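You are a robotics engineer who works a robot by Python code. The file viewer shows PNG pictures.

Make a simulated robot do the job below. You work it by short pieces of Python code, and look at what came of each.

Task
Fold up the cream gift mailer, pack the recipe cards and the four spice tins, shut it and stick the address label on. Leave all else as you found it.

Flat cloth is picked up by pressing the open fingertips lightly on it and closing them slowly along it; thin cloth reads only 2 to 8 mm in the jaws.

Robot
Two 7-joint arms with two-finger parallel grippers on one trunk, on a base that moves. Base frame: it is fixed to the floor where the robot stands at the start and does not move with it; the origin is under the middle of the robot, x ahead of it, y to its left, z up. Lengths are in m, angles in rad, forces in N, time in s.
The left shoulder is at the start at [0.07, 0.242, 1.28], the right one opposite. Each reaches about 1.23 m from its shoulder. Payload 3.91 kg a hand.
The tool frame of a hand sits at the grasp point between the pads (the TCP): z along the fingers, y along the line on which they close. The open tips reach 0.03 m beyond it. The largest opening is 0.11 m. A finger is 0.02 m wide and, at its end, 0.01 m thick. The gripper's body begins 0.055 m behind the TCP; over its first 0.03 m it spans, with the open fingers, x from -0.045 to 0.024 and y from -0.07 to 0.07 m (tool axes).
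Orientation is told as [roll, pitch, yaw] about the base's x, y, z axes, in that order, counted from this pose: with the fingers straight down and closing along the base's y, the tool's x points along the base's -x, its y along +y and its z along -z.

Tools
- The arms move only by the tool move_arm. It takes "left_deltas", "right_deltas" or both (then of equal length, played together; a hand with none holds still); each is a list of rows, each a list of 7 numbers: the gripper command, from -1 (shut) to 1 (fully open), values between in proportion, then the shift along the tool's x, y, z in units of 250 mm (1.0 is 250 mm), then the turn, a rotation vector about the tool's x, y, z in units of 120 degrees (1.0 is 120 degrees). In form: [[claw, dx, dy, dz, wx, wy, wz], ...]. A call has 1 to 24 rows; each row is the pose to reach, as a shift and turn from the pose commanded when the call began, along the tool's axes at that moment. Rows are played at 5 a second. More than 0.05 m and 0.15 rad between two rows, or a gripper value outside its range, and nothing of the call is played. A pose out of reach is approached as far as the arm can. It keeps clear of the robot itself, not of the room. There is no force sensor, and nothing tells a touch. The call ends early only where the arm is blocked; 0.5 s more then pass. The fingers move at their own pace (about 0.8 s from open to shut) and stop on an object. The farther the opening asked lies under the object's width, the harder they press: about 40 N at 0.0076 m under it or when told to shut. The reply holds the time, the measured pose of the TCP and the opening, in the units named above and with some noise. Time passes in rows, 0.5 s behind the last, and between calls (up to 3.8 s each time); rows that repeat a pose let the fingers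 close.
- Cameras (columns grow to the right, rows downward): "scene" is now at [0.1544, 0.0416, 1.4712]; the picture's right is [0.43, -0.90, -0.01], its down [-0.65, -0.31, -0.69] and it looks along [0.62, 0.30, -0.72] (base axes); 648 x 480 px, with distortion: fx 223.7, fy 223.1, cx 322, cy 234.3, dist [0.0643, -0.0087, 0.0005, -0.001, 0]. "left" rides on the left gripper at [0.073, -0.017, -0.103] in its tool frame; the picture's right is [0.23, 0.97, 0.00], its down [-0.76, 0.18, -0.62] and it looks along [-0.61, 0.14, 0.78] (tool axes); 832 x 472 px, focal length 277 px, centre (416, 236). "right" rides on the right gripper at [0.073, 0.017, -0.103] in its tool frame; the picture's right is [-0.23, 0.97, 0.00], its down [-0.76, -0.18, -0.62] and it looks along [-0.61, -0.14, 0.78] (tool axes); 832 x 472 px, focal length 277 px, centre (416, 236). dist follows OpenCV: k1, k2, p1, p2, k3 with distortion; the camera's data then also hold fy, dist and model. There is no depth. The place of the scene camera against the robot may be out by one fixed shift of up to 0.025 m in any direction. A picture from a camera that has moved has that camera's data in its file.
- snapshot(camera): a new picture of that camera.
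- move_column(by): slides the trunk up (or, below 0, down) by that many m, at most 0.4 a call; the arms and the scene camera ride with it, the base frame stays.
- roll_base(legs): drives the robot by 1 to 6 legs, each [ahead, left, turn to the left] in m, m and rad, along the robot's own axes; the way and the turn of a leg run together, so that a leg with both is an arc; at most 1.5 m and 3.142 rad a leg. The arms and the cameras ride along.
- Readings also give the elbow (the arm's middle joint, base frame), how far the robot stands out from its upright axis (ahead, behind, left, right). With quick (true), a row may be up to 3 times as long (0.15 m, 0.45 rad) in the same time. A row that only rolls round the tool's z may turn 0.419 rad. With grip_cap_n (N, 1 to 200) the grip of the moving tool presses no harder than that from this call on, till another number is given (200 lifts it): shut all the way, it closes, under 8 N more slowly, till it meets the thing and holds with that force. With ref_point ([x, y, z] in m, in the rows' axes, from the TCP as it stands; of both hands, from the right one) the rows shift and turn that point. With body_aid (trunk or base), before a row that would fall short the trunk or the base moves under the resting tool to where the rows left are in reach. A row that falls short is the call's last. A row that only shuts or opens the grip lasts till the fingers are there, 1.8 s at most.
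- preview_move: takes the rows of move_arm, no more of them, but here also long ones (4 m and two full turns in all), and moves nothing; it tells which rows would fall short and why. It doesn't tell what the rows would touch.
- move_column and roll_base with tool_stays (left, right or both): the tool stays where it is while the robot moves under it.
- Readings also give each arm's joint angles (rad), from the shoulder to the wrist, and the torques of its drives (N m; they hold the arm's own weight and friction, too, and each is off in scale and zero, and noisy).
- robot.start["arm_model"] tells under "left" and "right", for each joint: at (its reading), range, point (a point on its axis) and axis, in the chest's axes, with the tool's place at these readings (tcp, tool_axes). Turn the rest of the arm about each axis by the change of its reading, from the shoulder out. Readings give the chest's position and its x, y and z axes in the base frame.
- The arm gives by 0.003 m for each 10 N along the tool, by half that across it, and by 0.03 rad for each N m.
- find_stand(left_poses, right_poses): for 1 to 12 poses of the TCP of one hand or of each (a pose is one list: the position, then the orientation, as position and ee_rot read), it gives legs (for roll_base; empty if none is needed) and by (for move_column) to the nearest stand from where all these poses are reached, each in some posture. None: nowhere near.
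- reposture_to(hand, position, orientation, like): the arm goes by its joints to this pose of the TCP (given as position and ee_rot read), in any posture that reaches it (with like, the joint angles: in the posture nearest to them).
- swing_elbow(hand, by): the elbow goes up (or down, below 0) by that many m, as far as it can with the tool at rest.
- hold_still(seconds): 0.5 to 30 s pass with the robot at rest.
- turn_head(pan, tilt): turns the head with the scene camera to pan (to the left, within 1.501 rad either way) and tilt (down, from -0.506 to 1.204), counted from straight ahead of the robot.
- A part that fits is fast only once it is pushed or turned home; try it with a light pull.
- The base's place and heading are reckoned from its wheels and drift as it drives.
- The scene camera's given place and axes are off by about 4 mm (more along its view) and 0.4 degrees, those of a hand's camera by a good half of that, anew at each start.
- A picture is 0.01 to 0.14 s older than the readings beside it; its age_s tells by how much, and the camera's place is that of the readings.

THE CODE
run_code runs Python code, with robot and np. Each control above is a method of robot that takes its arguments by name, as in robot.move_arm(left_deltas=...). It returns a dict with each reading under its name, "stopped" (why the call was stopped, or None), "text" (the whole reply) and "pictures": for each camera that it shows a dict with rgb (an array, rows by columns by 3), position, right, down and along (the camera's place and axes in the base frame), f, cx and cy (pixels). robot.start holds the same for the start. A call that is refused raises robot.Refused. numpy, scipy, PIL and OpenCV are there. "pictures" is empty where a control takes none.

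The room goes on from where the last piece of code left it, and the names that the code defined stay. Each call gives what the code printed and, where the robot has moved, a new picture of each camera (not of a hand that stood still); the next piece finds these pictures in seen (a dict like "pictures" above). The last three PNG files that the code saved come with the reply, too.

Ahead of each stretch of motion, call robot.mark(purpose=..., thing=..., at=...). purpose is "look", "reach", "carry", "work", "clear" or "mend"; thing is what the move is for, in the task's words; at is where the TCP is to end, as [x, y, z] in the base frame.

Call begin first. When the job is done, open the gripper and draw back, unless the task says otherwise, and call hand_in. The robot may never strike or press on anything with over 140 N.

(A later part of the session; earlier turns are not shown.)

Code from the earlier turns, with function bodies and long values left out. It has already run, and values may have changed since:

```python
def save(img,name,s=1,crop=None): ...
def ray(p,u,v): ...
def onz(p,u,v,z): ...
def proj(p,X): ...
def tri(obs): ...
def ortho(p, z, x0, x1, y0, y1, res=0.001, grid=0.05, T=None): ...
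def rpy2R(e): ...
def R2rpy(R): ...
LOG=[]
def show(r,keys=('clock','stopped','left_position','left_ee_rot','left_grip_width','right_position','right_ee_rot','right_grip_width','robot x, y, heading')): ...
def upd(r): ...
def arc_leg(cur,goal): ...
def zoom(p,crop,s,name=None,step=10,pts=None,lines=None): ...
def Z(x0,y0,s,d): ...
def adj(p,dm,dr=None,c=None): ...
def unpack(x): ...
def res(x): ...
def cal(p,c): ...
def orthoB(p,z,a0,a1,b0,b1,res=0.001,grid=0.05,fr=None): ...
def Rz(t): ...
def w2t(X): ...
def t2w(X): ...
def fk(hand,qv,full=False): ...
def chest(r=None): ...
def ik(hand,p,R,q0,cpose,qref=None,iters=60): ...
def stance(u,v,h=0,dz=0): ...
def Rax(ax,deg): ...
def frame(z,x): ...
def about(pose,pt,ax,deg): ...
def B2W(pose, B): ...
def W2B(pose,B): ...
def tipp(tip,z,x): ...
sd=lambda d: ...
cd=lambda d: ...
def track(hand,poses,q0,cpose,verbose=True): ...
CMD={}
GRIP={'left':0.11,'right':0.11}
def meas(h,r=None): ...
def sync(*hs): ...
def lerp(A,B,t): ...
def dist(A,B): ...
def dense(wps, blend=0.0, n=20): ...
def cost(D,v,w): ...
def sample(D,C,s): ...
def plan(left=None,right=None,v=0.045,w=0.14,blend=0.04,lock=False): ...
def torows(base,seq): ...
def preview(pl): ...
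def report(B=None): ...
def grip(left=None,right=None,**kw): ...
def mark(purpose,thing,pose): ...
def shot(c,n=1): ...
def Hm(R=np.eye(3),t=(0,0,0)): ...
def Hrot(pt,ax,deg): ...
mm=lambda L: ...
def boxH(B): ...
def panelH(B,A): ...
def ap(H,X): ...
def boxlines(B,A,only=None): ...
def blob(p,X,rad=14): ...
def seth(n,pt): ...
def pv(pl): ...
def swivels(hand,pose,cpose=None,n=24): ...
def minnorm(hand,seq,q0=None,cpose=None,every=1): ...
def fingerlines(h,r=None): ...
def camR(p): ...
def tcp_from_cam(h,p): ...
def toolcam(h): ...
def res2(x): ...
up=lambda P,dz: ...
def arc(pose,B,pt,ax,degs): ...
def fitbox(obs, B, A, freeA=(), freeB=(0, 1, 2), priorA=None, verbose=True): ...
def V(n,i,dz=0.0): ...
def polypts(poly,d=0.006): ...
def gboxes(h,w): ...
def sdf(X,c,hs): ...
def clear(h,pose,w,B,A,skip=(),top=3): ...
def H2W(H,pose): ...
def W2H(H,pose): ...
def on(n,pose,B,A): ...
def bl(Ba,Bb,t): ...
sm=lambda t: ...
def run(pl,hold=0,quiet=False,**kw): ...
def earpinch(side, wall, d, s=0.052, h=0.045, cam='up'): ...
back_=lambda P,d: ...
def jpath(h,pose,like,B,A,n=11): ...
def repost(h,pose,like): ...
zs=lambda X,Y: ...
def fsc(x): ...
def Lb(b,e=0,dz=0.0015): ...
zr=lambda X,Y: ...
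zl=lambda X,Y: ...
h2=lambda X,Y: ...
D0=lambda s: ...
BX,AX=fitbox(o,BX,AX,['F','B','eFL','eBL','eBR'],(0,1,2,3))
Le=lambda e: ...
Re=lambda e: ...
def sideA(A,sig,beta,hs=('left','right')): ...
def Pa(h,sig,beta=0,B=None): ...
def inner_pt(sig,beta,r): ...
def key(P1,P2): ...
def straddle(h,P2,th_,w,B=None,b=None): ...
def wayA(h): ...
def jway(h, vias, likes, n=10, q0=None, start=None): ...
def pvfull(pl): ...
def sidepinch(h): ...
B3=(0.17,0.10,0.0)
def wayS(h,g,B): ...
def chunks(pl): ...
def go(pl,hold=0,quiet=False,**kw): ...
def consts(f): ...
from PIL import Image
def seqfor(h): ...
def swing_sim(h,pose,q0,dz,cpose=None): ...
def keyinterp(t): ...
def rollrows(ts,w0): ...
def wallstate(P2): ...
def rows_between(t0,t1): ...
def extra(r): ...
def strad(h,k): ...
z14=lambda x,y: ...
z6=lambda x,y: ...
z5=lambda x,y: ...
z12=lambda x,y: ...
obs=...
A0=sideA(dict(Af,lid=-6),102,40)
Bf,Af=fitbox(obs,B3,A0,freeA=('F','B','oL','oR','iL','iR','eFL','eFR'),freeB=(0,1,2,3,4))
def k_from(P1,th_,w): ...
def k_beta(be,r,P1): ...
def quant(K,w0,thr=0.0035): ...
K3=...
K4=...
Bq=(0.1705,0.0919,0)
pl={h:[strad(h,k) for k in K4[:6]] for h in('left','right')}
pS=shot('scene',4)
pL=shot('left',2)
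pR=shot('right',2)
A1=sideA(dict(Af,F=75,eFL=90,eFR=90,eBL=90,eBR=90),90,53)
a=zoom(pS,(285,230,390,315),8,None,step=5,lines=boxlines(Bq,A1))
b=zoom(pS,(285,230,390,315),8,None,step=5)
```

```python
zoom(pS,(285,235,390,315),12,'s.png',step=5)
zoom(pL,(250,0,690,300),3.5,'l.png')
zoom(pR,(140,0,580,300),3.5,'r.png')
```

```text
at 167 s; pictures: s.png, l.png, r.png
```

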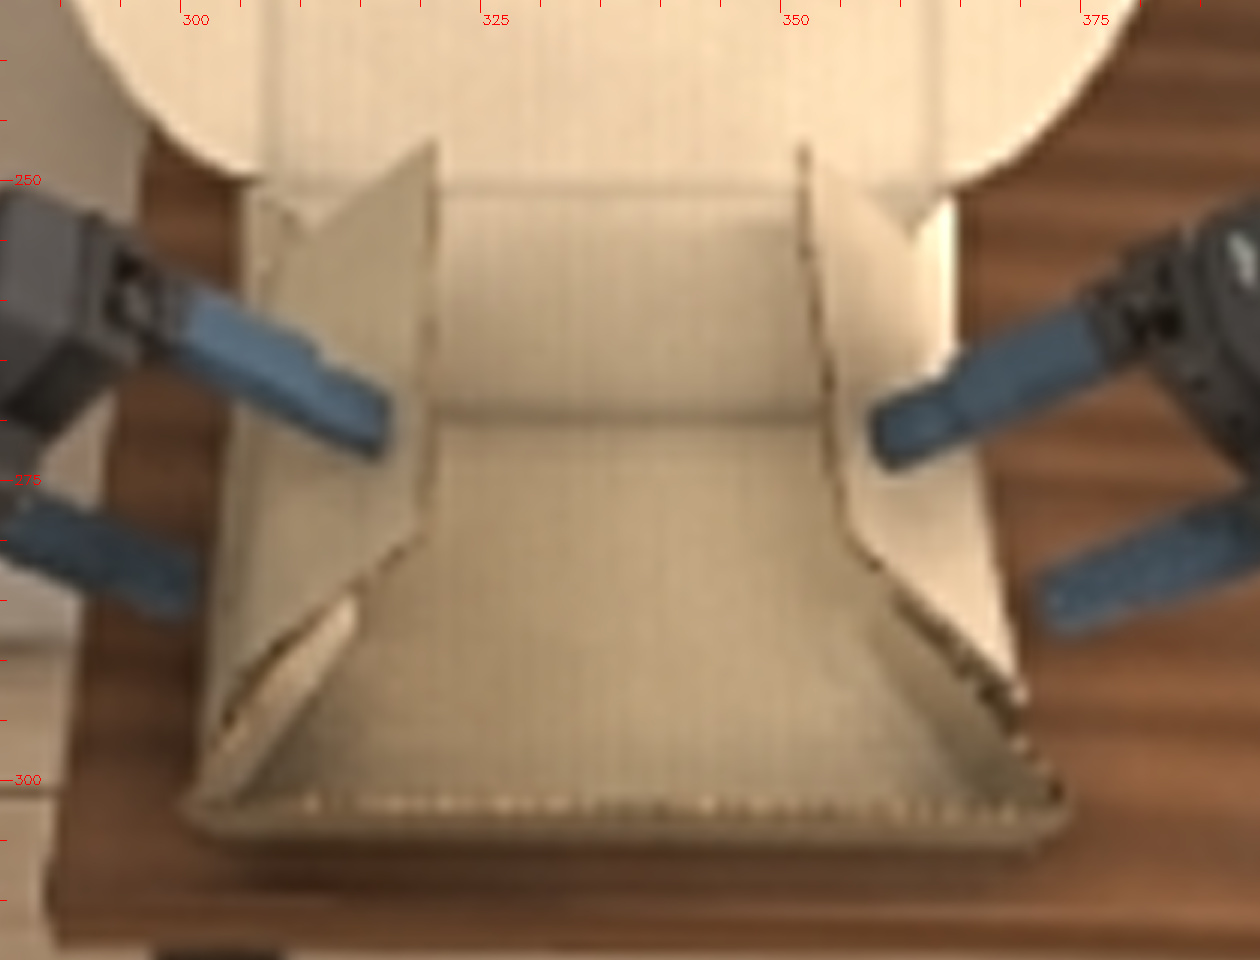

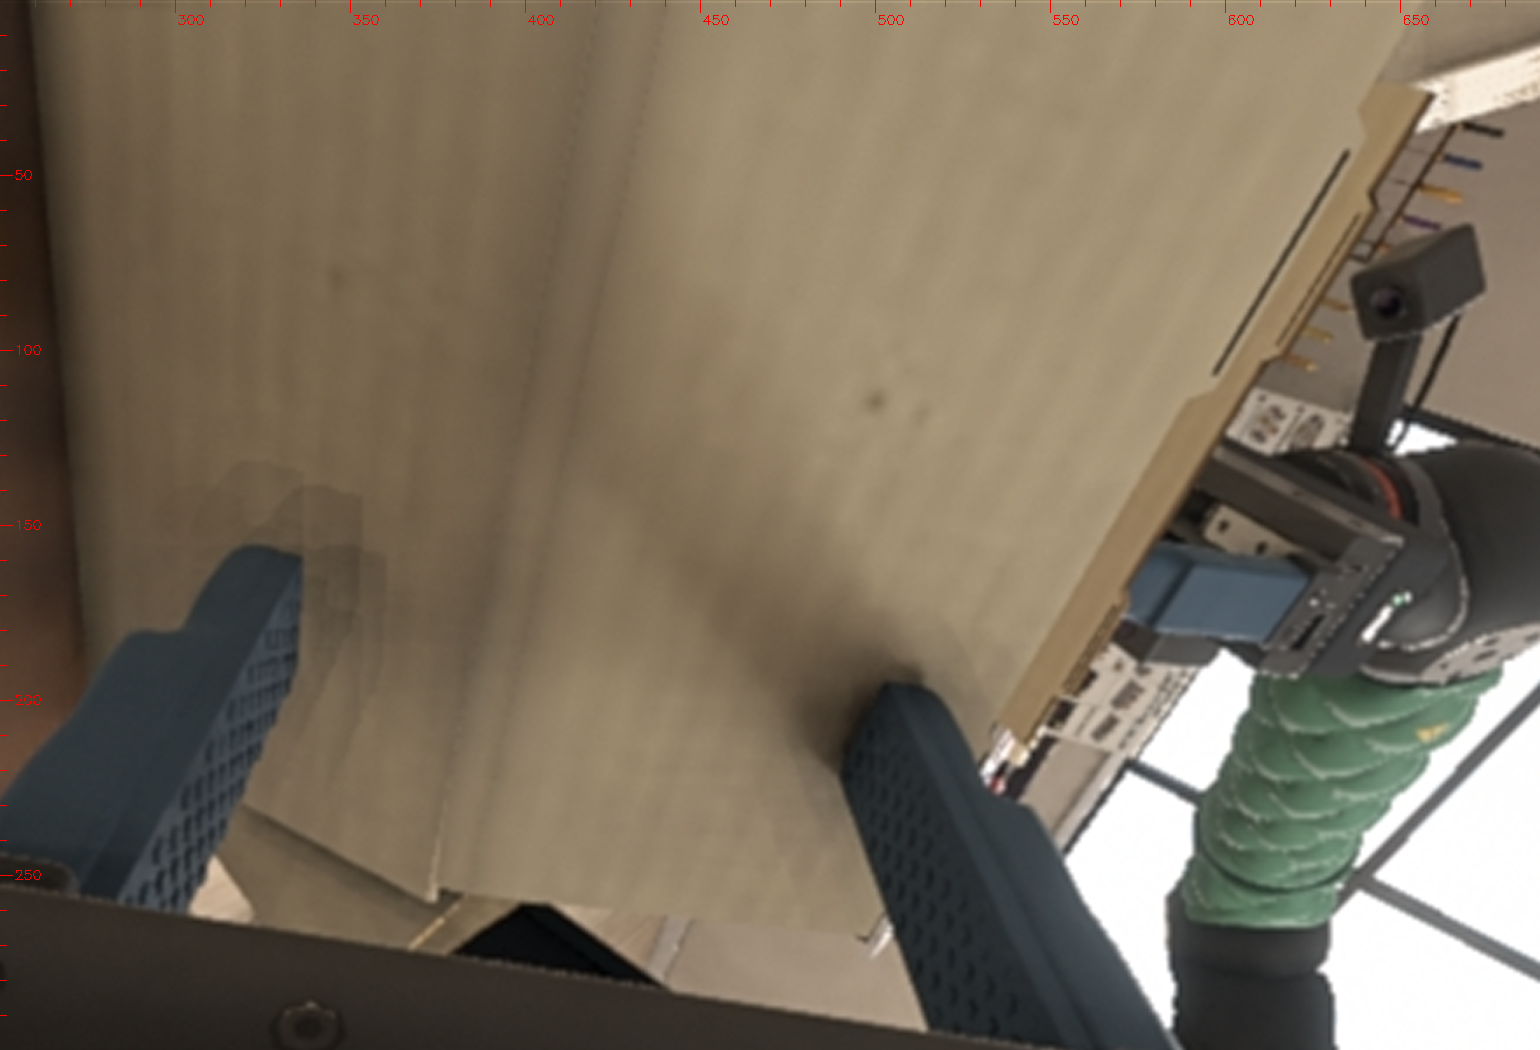

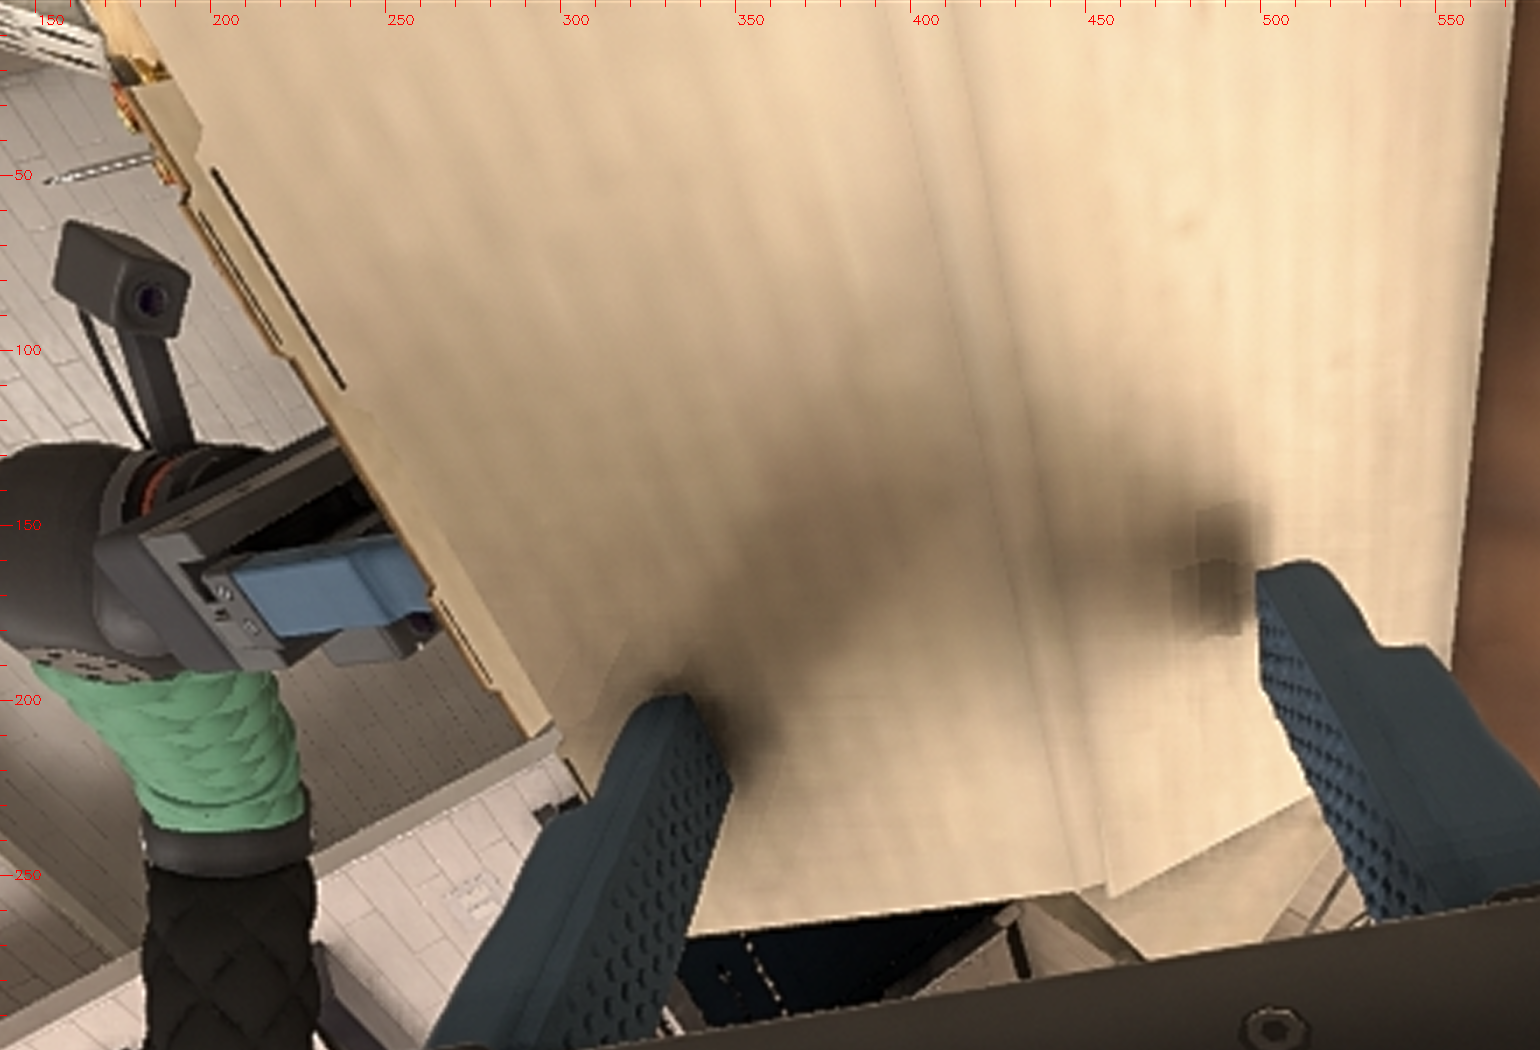

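```python
zl=lambda x,y:(250+x/3.5,y/3.5); zr=lambda x,y:(140+x/3.5,y/3.5)
obs=[(pS,'F',V('F',0),*z12(222,843)),(pS,'F',V('F',1),*z12(1030,848)),(pS,'F',V('F',6),*z12(182,803)),(pS,'F',V('F',2),*z12(1072,808)),
(pS,'iL',V('iL',2),*z12(433,143)),(pS,'iL',V('iL',1),*z12(422,540)),(pS,'iR',V('iR',2),*z12(803,145)),(pS,'iR',V('iR',1),*z12(852,540)),
(pS,'eFL',V('eFL',3),*z12(350,597)),(pS,'eFR',V('eFR',3),*z12(895,597),2),
(pS,'B',V('B',3),*z12(243,186)),(pS,'B',V('B',2),*z12(960,190)),
(pS,'base',np.array([0,0.0812,0.001]),*z12(630,417),np.array([50,1])),
(pL,'oL',V('oL',1,-0.001),*zl(432,902),2),(pR,'oR',V('oR',1,-0.001),*zr(1110,897),2),
(pL,'iL',V('iL',1,-0.001),*zl(868,937),3),
(pL,'oL',np.array([-0.1267,0.0,-0.001]),*zl(62,350),np.array([1.5,60])),(pR,'oR',np.array([0.1267,0.0,-0.001]),*zr(1483,350),np.array([1.5,60])),
]
A0=sideA(dict(Af,lid=-6),102,26)
Bf,Af=fitbox(obs,B3,A0,freeA=('F','B','oL','oR','iL','iR','eFL','eFR'),freeB=(0,1,2,3,4))
a=zoom(pS,(270,185,410,320),8,'s.png',lines=boxlines(Bf,Af))
```

```text
B [ 0.1696  0.0983 -0.2101  0.0009  1.1838  0.    ] A {'F': 67.9, 'B': 56.3, 'eFR': 125.7, 'eFL': 126.5, 'eBR': 100.0, 'eBL': 100.0, 'lid': -6.0, 'oL': 102.4, 'sL': 13.0, 'iL': 14.9, 'oR': 104.7, 'sR': 13.0, 'iR': 7.7} res [-1.4 -0.4 -0.3 -0.2 -0.  -0.1  0.7  0.2  0.4 -0.3  0.8  0.2 -0.3 -0.9 -0.2 -0.1  0.2 -0.3 -0.  -0.1 -0.4 -0.1  0.1 -0.1 -0.1 -0.4  0.1  0.3 -0.3  0.4 -0.2  0.8 -0.6 -0.4  0.9 -0.3]
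at 167 s; pictures: s.png
```

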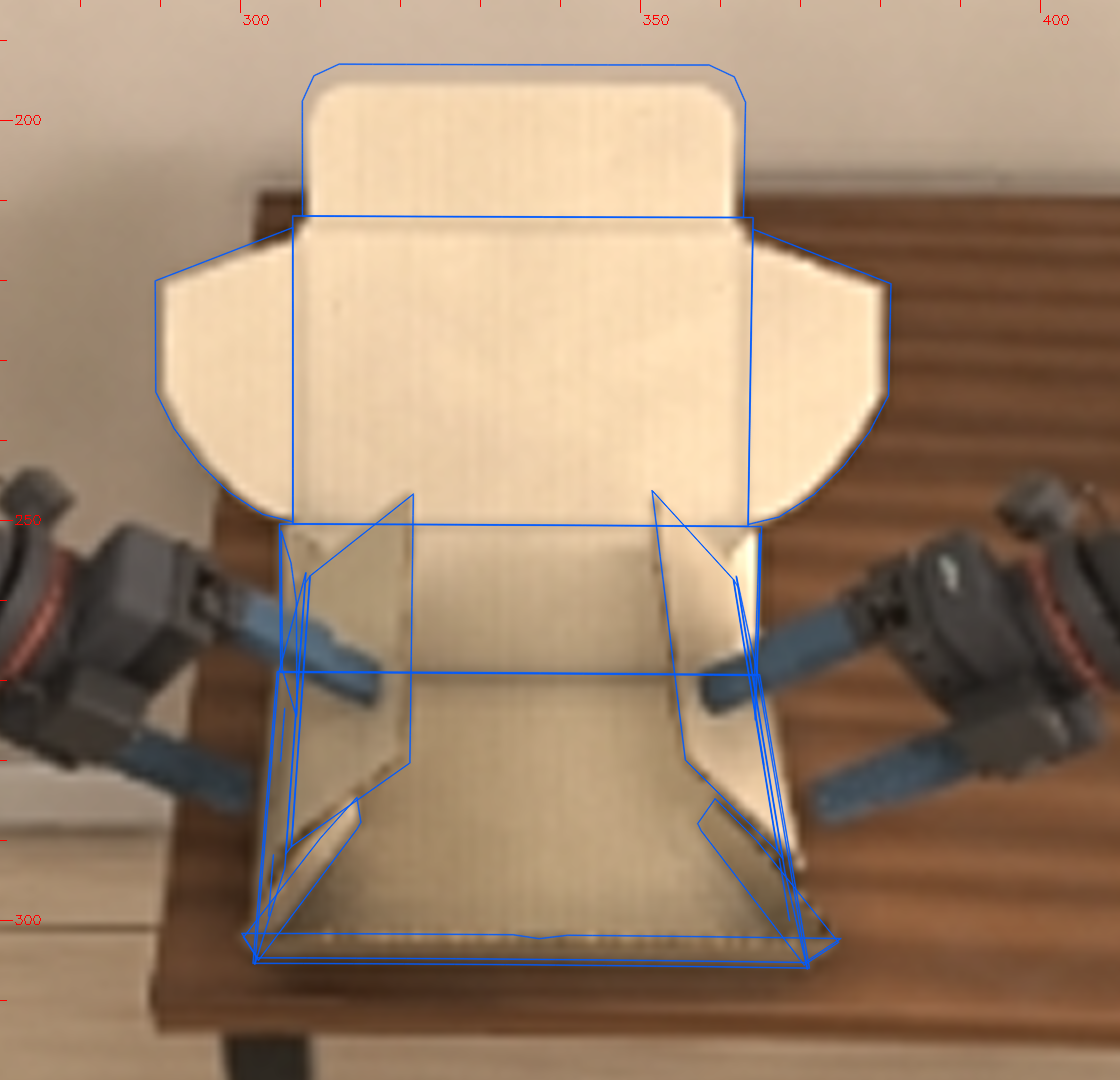

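```python
def k_p2(P2,P1=(0.0015,0.055)):
    k=key(P1,P2); return (tuple(k[0]),float(k[1]),float(k[2]))
K5=[k_p2(p) for p in[(-0.0555,0.1195),(-0.057,0.111),(-0.057,0.103),(-0.056,0.096),(-0.053,0.091),(-0.048,0.0893),(-0.043,0.0888)]]
K5=quant(K5,GRIP['left'],thr=0.0032)
for k in K5:
    e=np.array([-sd(k[1]),cd(k[1])]); print(np.round(k[0],4),np.round(np.array(k[0])-e*k[2],4),round(k[1],1),round(k[2],4))
pl={h:[strad(h,k) for k in K5] for h in('left','right')}
mark('work','inner side walls of the gift mailer',pl['right'][-1])
r=go(pl)
pS=shot('scene',4); pL=shot('left',2); pR=shot('right',2)
Bq=(0.17,0.097,0)
A1=sideA(dict(Af,F=75,B=72,eFL=90,eFR=90,eBL=90,eBR=90),90,90)
a=zoom(pS,(285,230,390,315),8,None,step=5,lines=boxlines(Bq,A1)); b=zoom(pS,(285,230,390,315),8,None,step=5)
Image.fromarray(np.hstack([a,b])).save('s.png')
```

```text
[-0.0555  0.1195] [0.0015 0.0515] 40.0 0.0887
[-0.057  0.111] [0.0015 0.055 ] 46.3 0.081
[-0.057  0.103] [0.0015 0.055 ] 50.6 0.0757
[-0.056  0.096] [0.0015 0.055 ] 54.5 0.0706
[-0.053  0.091] [0.0015 0.055 ] 56.6 0.0653
[-0.048   0.0893] [0.0015 0.055 ] 55.3 0.0602
[-0.043   0.0888] [0.0015 0.055 ] 52.8 0.0559
left tcp(table) [0.0463 0.0715 0.9006] err mm [-1.1  0.   3.8] deg [-0.1 -0.3  0.1] grip 0.0559 q [ 1.06  0.82 -1.55  1.93 -1.67  0.79  0.98] tau [35.78, 12.27, 18.8, 10.51, 0.03, 0.46, -0.28] elbow [-0.5  -0.17  1.17]
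right tcp(table) [0.296  0.0682 0.8995] err mm [ 0.9 -2.8  2.2] deg [ 0.2  0.6 -0.1] grip 0.0567 q [ 0.86  0.99 -1.3   1.94 -1.57  0.9   0.74] tau [27.73, 16.89, 13.73, 5.86, -0.03, -0.05, -0.42] elbow [ 0.79 -0.26  1.16]
clock 169.4 chest z 1.3599
at 169 s; pictures: scene, right, left, s.png
```

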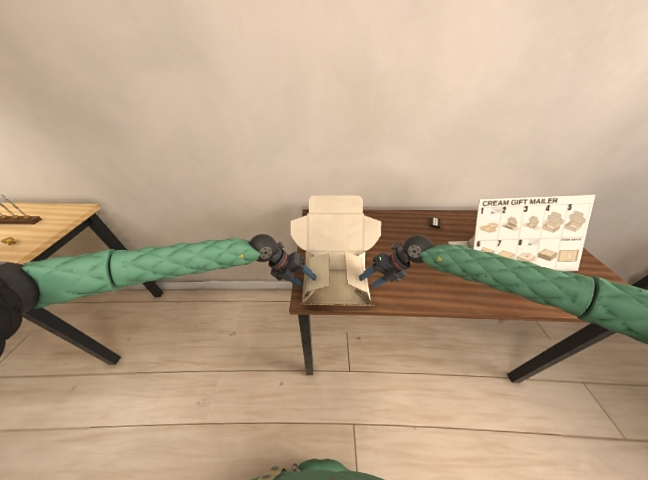

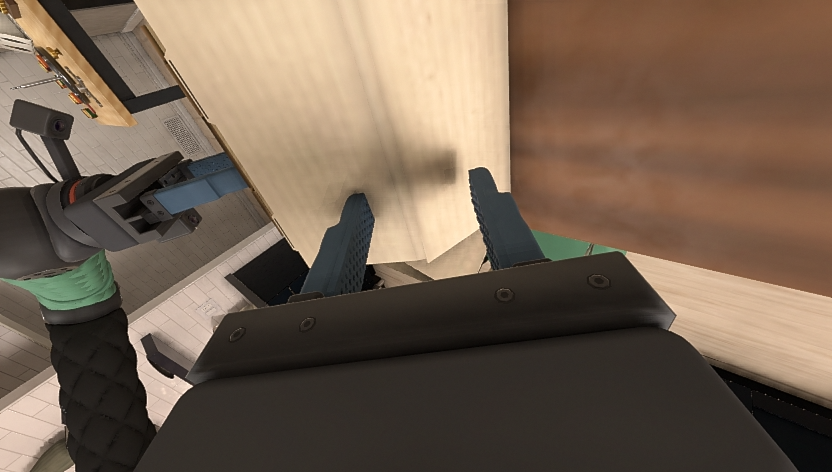

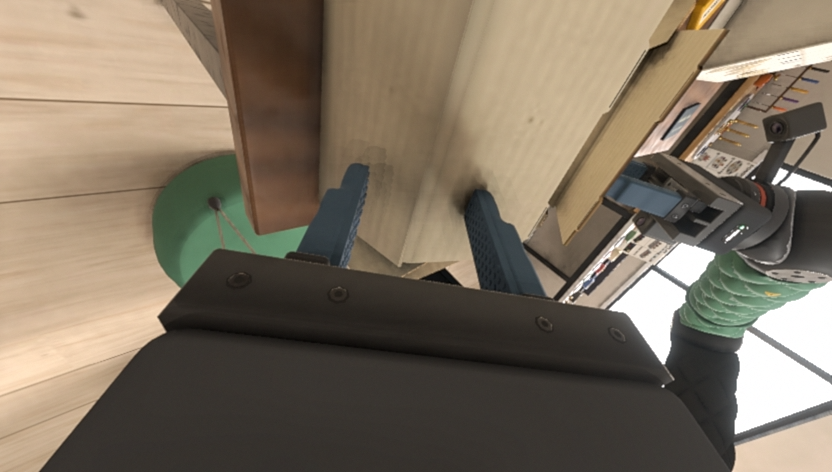

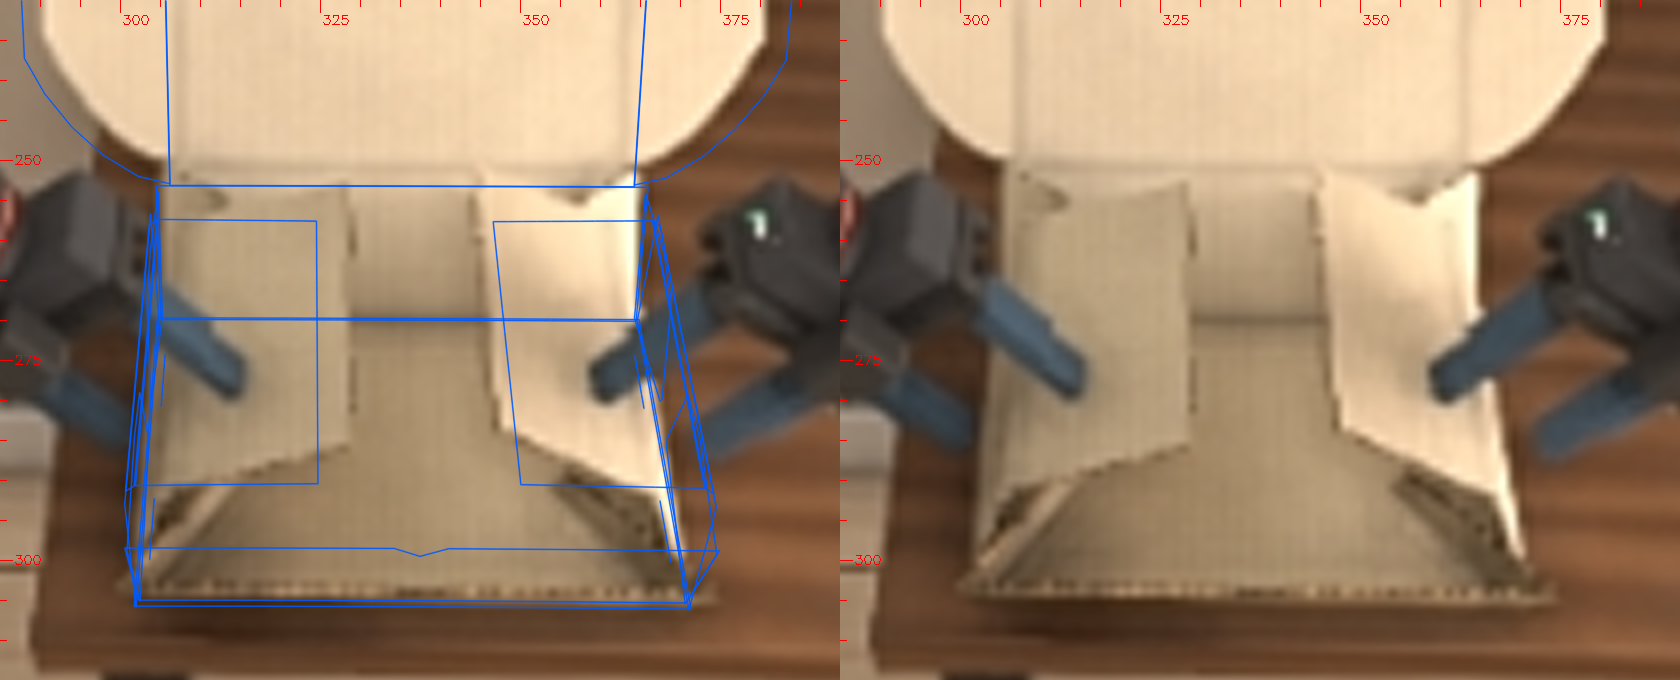

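```python
zoom(pS,(285,235,390,315),12,'s.png',step=5)
zoom(pL,(300,0,740,300),3.5,'l.png')
zoom(pR,(110,0,550,300),3.5,'r.png')
for L in LOG[-14:]:
    print(L['clock'],np.round(L['left_joint torques'],2),np.round(L['right_joint torques'],2))
```

```text
142.0 [48.4  12.1  16.95  4.44  1.52  0.79 -0.32] [17.33 25.16 11.74  6.11  0.13  0.75 -0.48]
143.5 [47.89 11.87 17.34  3.27  1.48  0.82 -0.3 ] [18.34 26.47 10.71  6.6   0.02  0.81 -0.48]
144.3 [47.18 10.87 17.52  3.5   1.48  0.99 -0.29] [17.61 24.36  9.86  5.38  0.03  0.69 -0.31]
149.3 [48.21 -3.09 23.79  2.78  0.77 -0.12 -0.31] [42.09 -3.37 17.64 -0.34 -0.1  -0.67 -0.24]
151.5 [37.69  6.35 22.76  9.81  1.    0.24 -0.62] [31.76  5.32 17.67  3.86  0.35 -0.2  -0.48]
152.1 [38.04  8.15 24.3   8.42  1.05 -0.04 -0.33] [32.92  6.44 17.78  3.37  0.68 -0.07 -0.29]
153.9 [37.46  7.86 24.14  7.61  1.17  0.16 -0.39] [31.96  8.18 16.87  2.4   0.71  0.02 -0.3 ]
155.8 [33.52 22.51 24.89 11.52  1.28 -0.08 -0.37] [32.64  6.95 17.59  1.38  0.77 -0.22 -0.3 ]
158.2 [33.39 22.83 24.65 11.16  1.2   0.07 -0.41] [28.87 26.58 18.59  6.37  0.72 -0.27 -0.19]
161.8 [36.07 15.96 23.44 14.12  1.14 -0.1  -0.27] [30.94 20.61 16.66  8.49  0.68 -0.45 -0.35]
163.5 [35.06 14.69 18.91 11.38  0.27  0.34 -0.3 ] [29.66 19.62 14.65  5.41 -0.13  0.   -0.3 ]
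165.7 [31.61 19.84 21.06 18.29  1.6   0.41 -0.48] [27.4  23.91 17.19  9.21  1.24  0.08 -0.38]
167.5 [35.7  14.25 21.41 13.05  0.88  0.17 -0.33] [31.58 19.07 15.75  8.16  0.71 -0.6  -0.39]
169.4 [35.78 12.27 18.8  10.51  0.03  0.46 -0.28] [27.73 16.89 13.73  5.86 -0.03 -0.05 -0.42]
at 169 s; pictures: s.png, l.png, r.png
```

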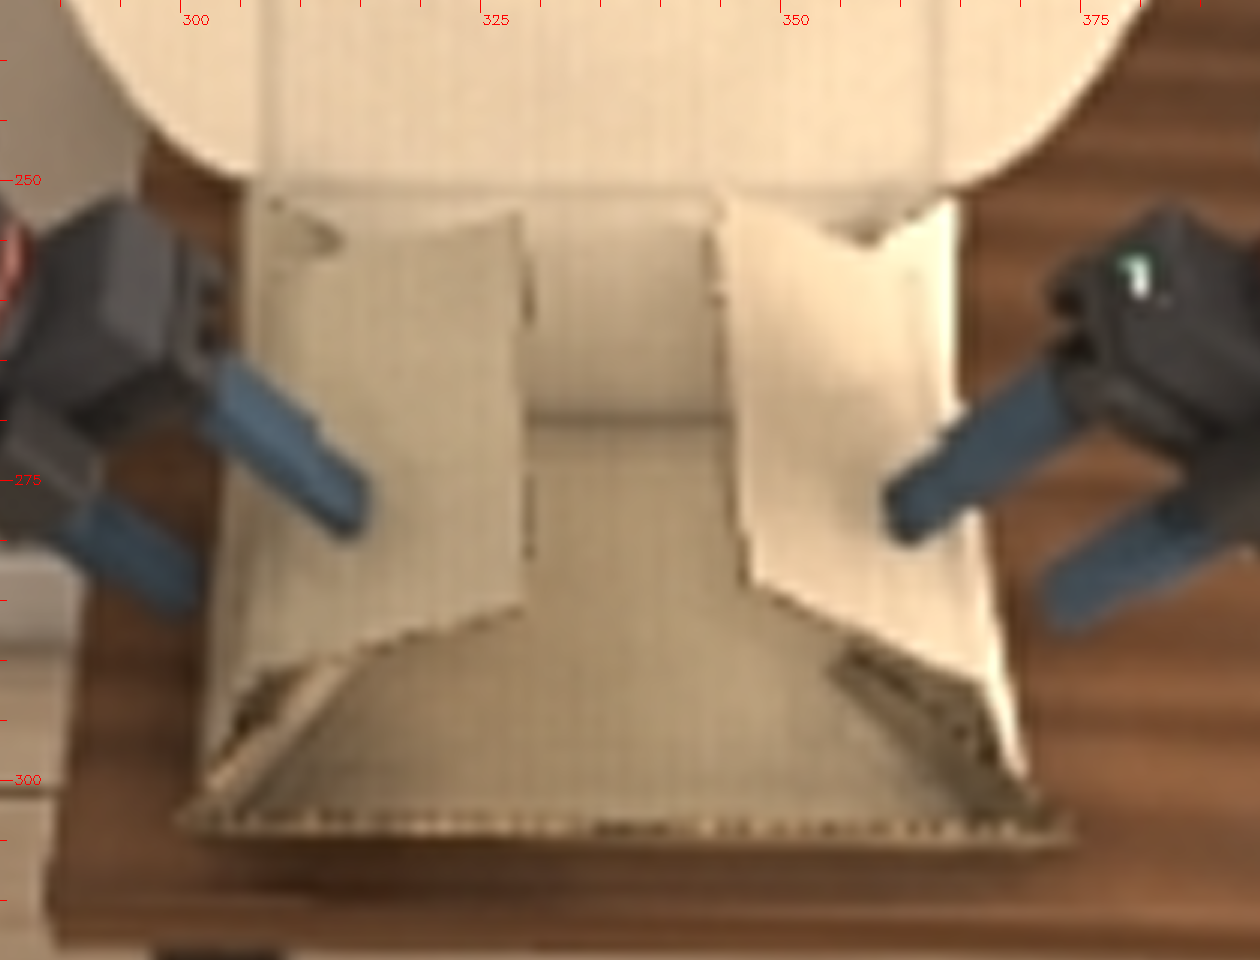

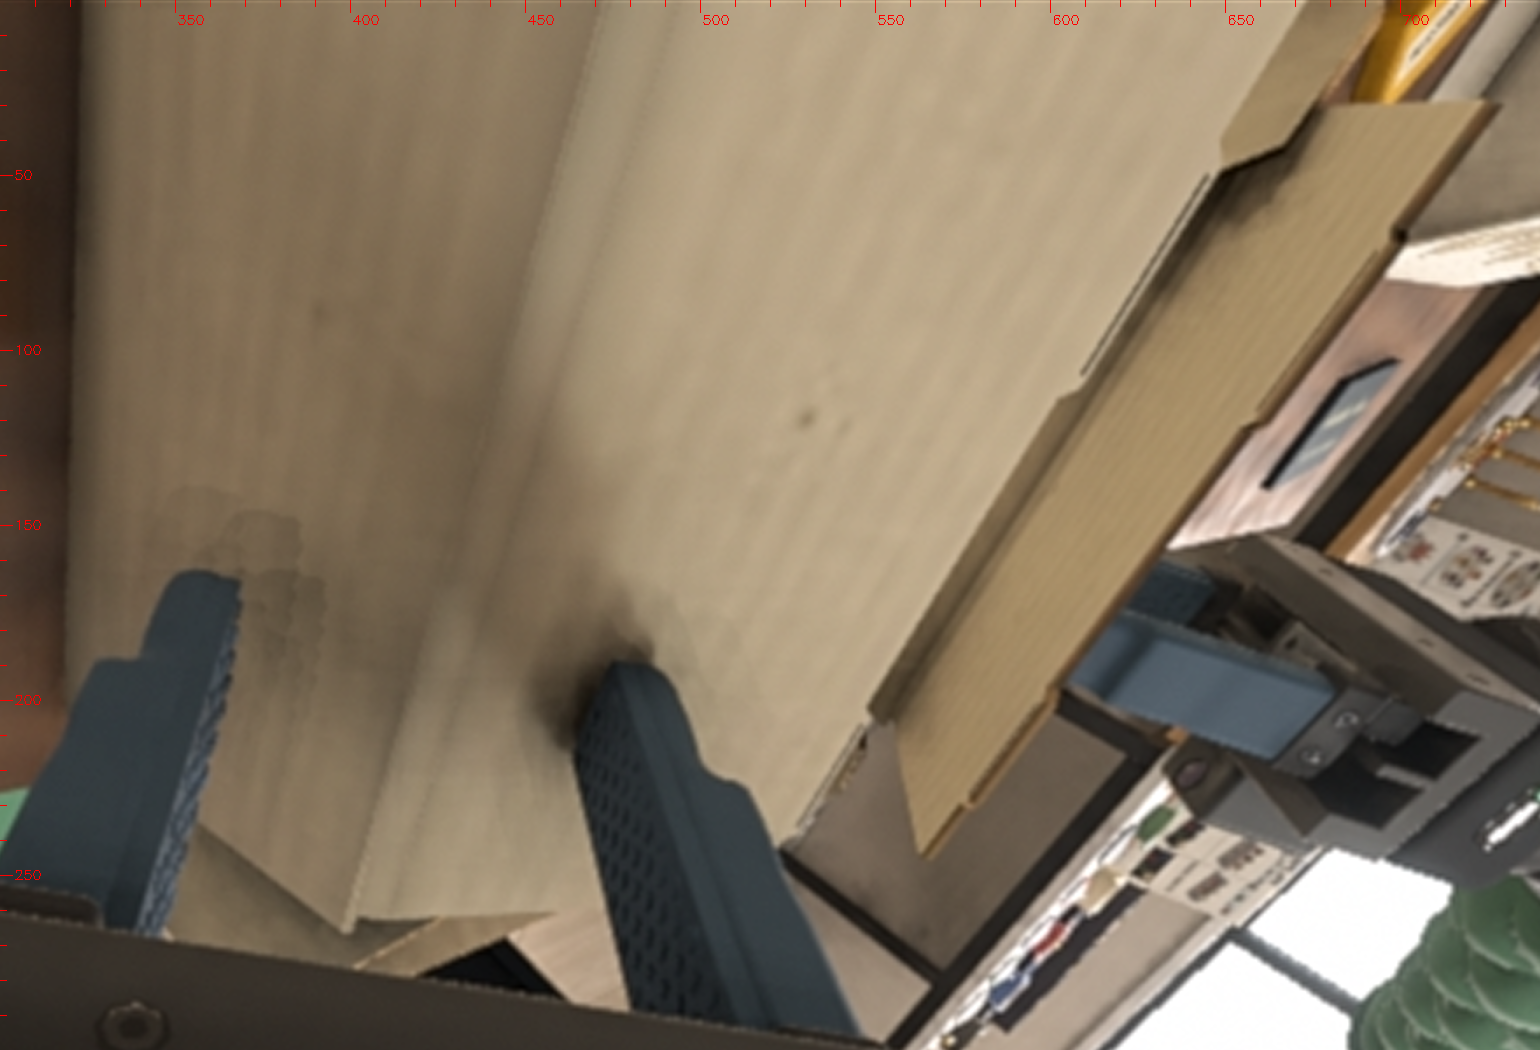

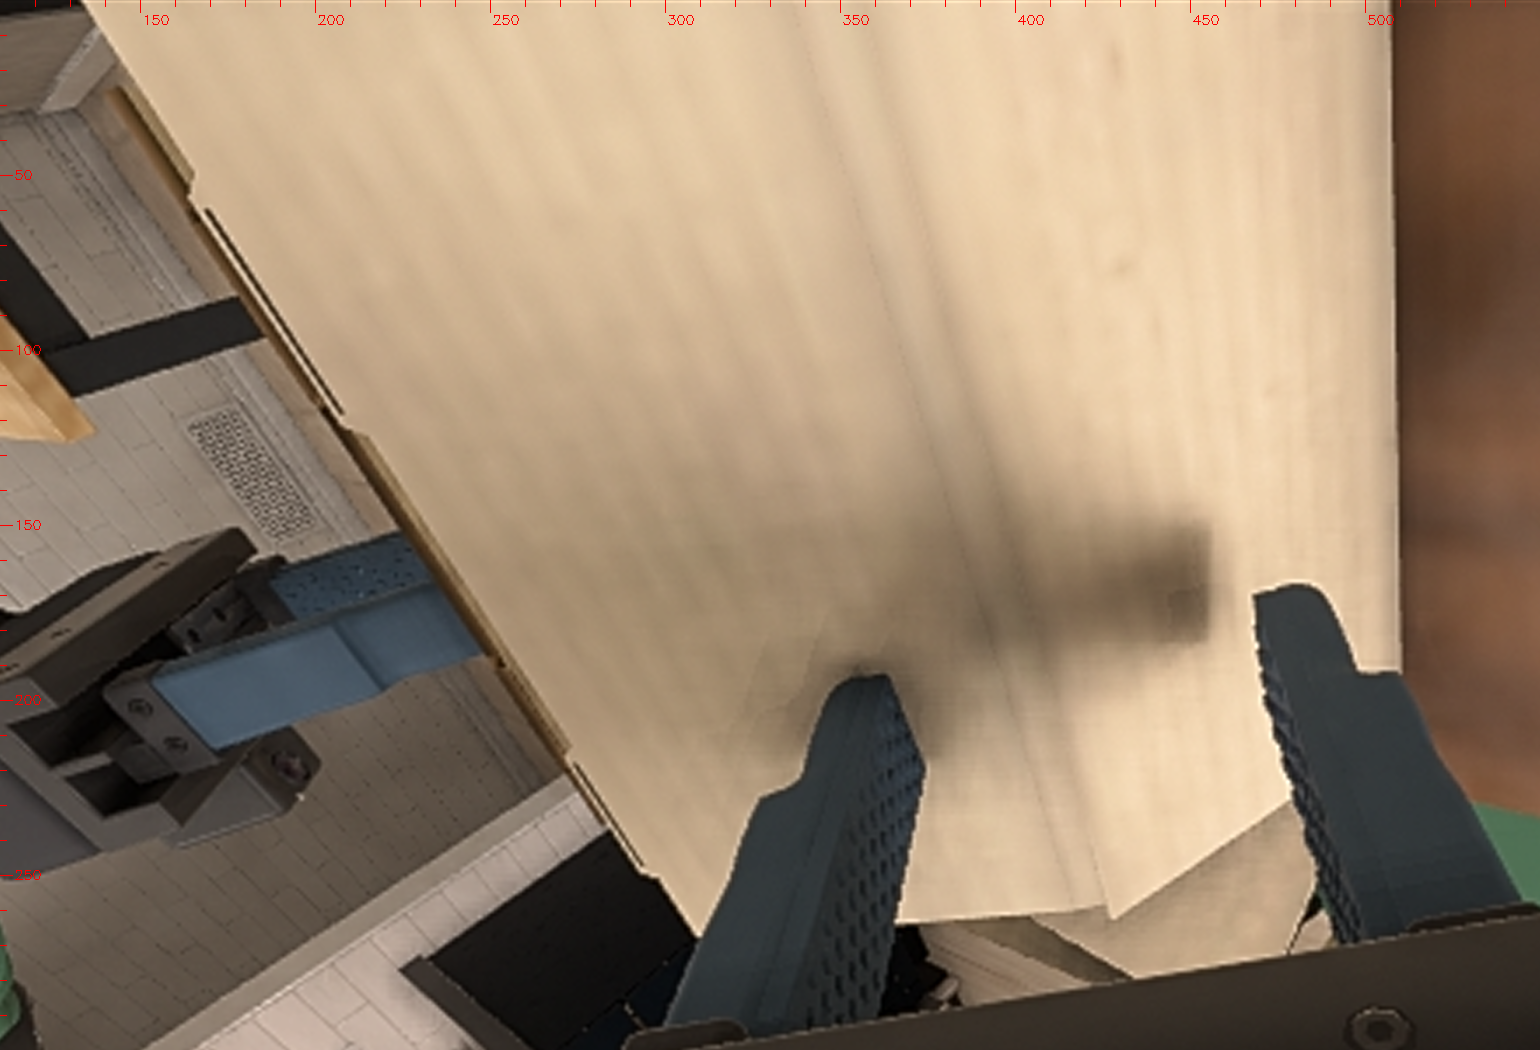

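```python
zl=lambda x,y:(300+x/3.5,y/3.5); zr=lambda x,y:(110+x/3.5,y/3.5)
obs=[(pS,'F',V('F',6),*z12(177,823)),(pS,'F',V('F',2),*z12(1078,835)),
(pS,'iL',V('iL',2),*z12(520,212)),(pS,'iL',V('iL',1),*z12(523,608)),(pS,'iR',V('iR',2),*z12(720,195)),(pS,'iR',V('iR',1),*z12(752,583)),
(pS,'eFL',V('eFL',3),*z12(355,652),2),(pS,'eFR',V('eFR',3),*z12(855,648),2),
(pS,'B',V('B',3),*z12(243,186)),(pS,'B',V('B',2),*z12(960,190)),
(pS,'base',np.array([0,0.0812,0.001]),*z12(630,420),np.array([50,1])),
(pL,'oL',V('oL',1,-0.001),*zl(347,935),2),(pR,'oR',V('oR',1,-0.001),*zr(1112,920),2),
(pL,'iR',V('iR',1),*zl(926,858),2),(pL,'iR',V('iR',2),*zl(1493,101),2),
(pL,'iL',np.array([-0.294,0.0,-0.001]),*zl(1000,497),np.array([2,60])),
(pL,'oL',np.array([-0.1267,0.0,-0.001]),*zl(72,350),np.array([1.5,60])),(pR,'oR',np.array([0.1267,0.0,-0.001]),*zr(1397,350),np.array([1.5,60])),
]
A0=sideA(dict(Af,lid=-4,F=60),108,55)
Bf,Af=fitbox(obs,(0.17,0.097,0),A0,freeA=('F','B','oL','oR','iL','iR','eFL','eFR'),freeB=(0,1,2))
a=zoom(pS,(270,185,410,320),8,'s.png',lines=boxlines(Bf,Af))
# force estimate from tracking error and torque differences
def Jac(h,L):
    q=np.array(L[h+'_joint angles']); pp,RR,pts,axs=fk(h,q,True); return np.r_[np.cross(axs,pp-pts).T,axs.T]
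for h in('left','right'):
    print(h, np.round(W2B(tcp_from_cam(pL if h=='left' else pR,h),Bf)[0],4) if True else '', np.round(W2B(CMD[h],Bf)[0],4))
```

```text
B [ 0.1702  0.0988 -0.1051  0.      0.      0.    ] A {'F': 61.6, 'B': 53.8, 'eFR': 138.8, 'eFL': 133.4, 'eBR': 100.0, 'eBL': 100.0, 'lid': -4.0, 'oL': 105.2, 'sL': 27.5, 'iL': 18.9, 'oR': 107.3, 'sR': 27.5, 'iR': 13.0} res [ 0.5  0.4  0.6 -0.1 -0.6 -1.6 -0.2 -1.9 -0.8 -0.8 -0.4 -0.3  0.9 -1.   0.1  0.1 -0.1  0.1 -0.2  0.  -0.1 -0.2  0.7 -0.7 -0.4  1.5 -0.3  0.4  0.1  0.  -1.2  0.5  0.5 -0.2 -0.4 -0.1]
Traceback (most recent call last):
  File "code86", line 20, in <module>
    print(h, np.round(W2B(tcp_from_cam(pL if h=='left' else pR,h),Bf)[0],4) if True else '', np.round(W2B(CMD[h],Bf)[0],4))
                          ~~~~~~~~~~~~^^^^^^^^^^^^^^^^^^^^^^^^^^^
  File "code23", line 16, in tcp_from_cam
    R=camR(p)@MOUNT[h][1].T; return (np.array(p['position'])-R@MOUNT[h][0],R)
      ~~~~^^^
  File "code23", line 4, in camR
    U,_,Vt=np.linalg.svd(np.stack([p['right'],p['down'],p['along']],1)); return U@Vt
                                   ~^^^^^^^^^
TypeError: string indices must be integers, not 'str'
at 169 s; pictures: s.png
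```

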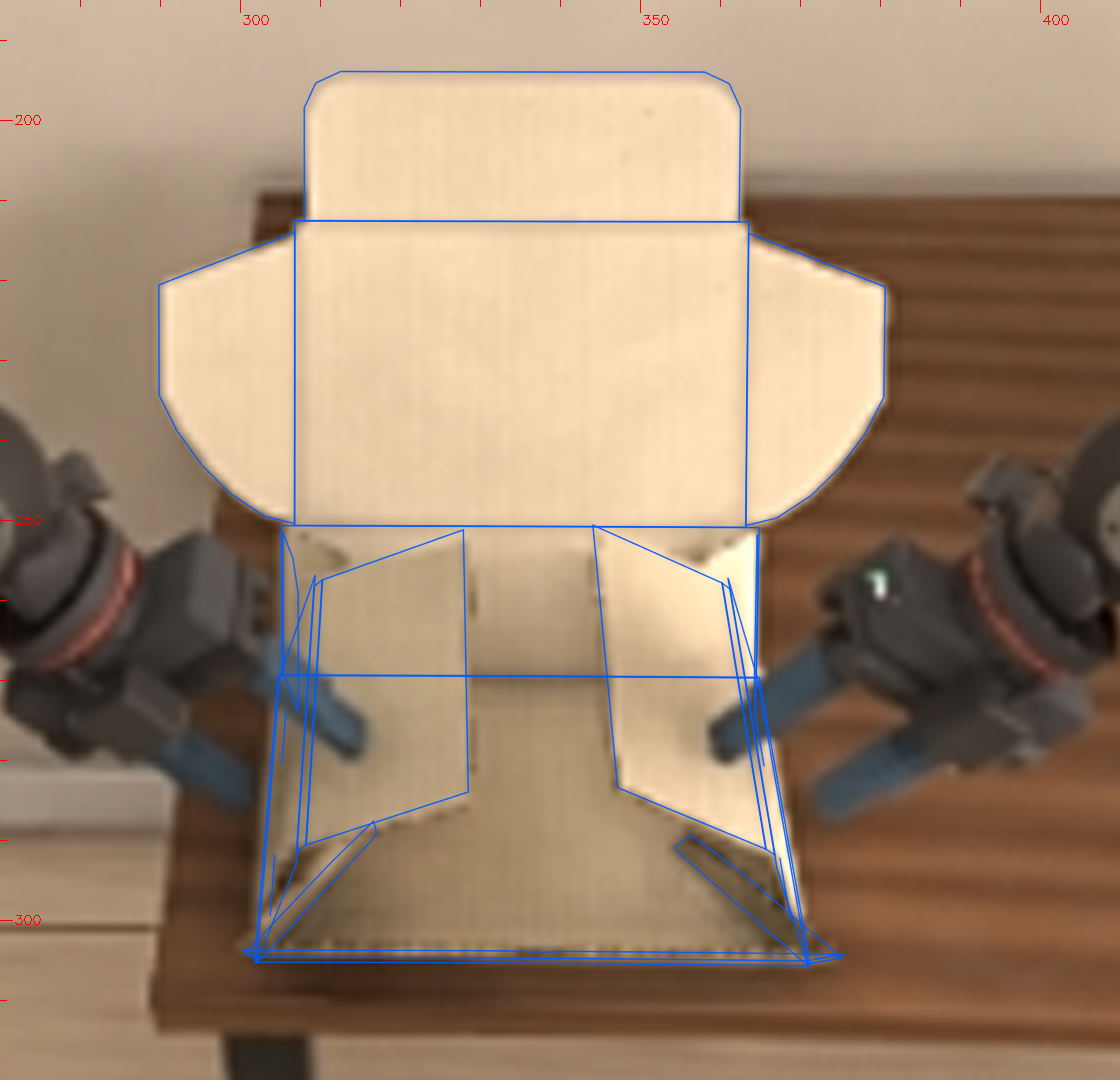

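```python
K6=[((-0.040,0.094),48,0.0559),((-0.034,0.101),40,0.0559),((-0.026,0.107),31,0.0559),((-0.016,0.111),23,0.0559),((-0.002,0.112),20,0.05),((0.016,0.112),20,0.04),((0.036,0.108),20,0.03),((0.055,0.100),20,0.02),((0.072,0.089),20,0.02),((0.085,0.079),20,0.02),((0.092,0.074),20,0.02)]
pl={h:[strad(h,k) for k in K6] for h in('left','right')}
mark('mend','side walls of the gift mailer',pl['right'][-1])
r=go(pl)
pS=shot('scene',4); pL=shot('left',2); pR=shot('right',2)
Bq=(0.17,0.098,0)
A1=sideA(dict(AX,B=55,lid=-2),50,3)
zoom(pS,(250,185,430,320),7,'s.png',lines=boxlines(Bq,A1))
```

```text
Traceback (most recent call last):
  File "code87", line 5, in <module>
    r=go(pl)
  File "code60", line 19, in go
    r=run(part,quiet=True,**kw)
  File "code32", line 6, in run
    r=upd(robot.move_arm(**{h+'_deltas':torows(CMD[h],s[a:b]) for h,s in pl.items()},**kw))
          ~~~~~~~~~~~~~~^^^^^^^^^^^^^^^^^^^^^^^^^^^^^^^^^^^^^^^^^^^^^^^^^^^^^^^^^^^^^^^^^^
Refused: row 3 steps farther than a row can; nothing moved
at 169 s; pictures: scene
```

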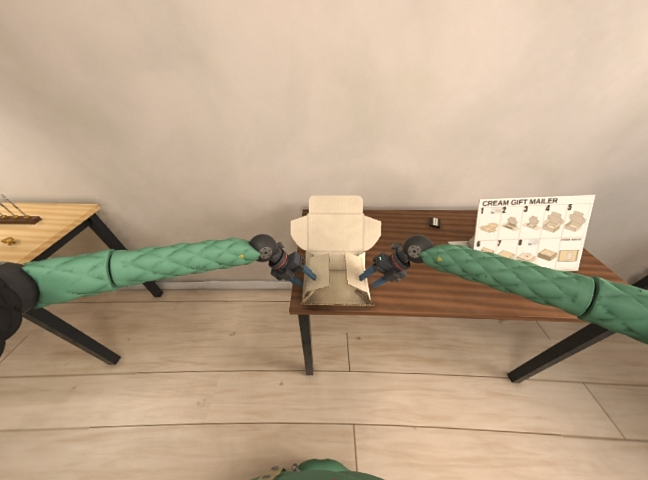

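```python
K6=[((-0.040,0.094),48,0.0559),((-0.034,0.101),40,0.0559),((-0.027,0.1065),32,0.0559),((-0.017,0.111),24,0.0559),((-0.002,0.112),20,0.05),((0.016,0.112),20,0.04),((0.036,0.108),20,0.03),((0.055,0.100),20,0.02),((0.072,0.089),20,0.02),((0.085,0.079),20,0.02),((0.092,0.074),20,0.02)]
pl={h:[strad(h,k) for k in K6] for h in('left','right')}
mark('mend','side walls of the gift mailer',pl['right'][-1])
r=go(pl)
pS=shot('scene',4); pL=shot('left',2); pR=shot('right',2)
Bq=(0.17,0.098,0)
A1=sideA(dict(AX,B=55,lid=-2),50,3)
zoom(pS,(250,185,430,320),7,'s.png',lines=boxlines(Bq,A1))
```

```text
left tcp(table) [-0.0818  0.071   0.8773] err mm [-3.  -0.5  1.4] deg [-0.   0.2  0.2] grip 0.02 q [ 0.6   0.96 -1.1   1.76 -0.82  0.79 -0.02] tau [30.6, 27.27, 22.13, 14.74, 1.28, 0.33, -0.34] elbow [-0.56 -0.31  1.09]
right tcp(table) [0.4203 0.0674 0.8757] err mm [-1.  -3.6 -0.7] deg [-0.4  0.4  0.2] grip 0.0201 q [ 0.49  1.07 -0.96  1.68 -0.71  0.97 -0.16] tau [27.98, 29.07, 16.57, 7.63, 0.79, -0.05, -0.22] elbow [ 0.81 -0.36  1.12]
clock 172.2 chest z 1.3581
at 172 s; pictures: scene, right, left, s.png
```

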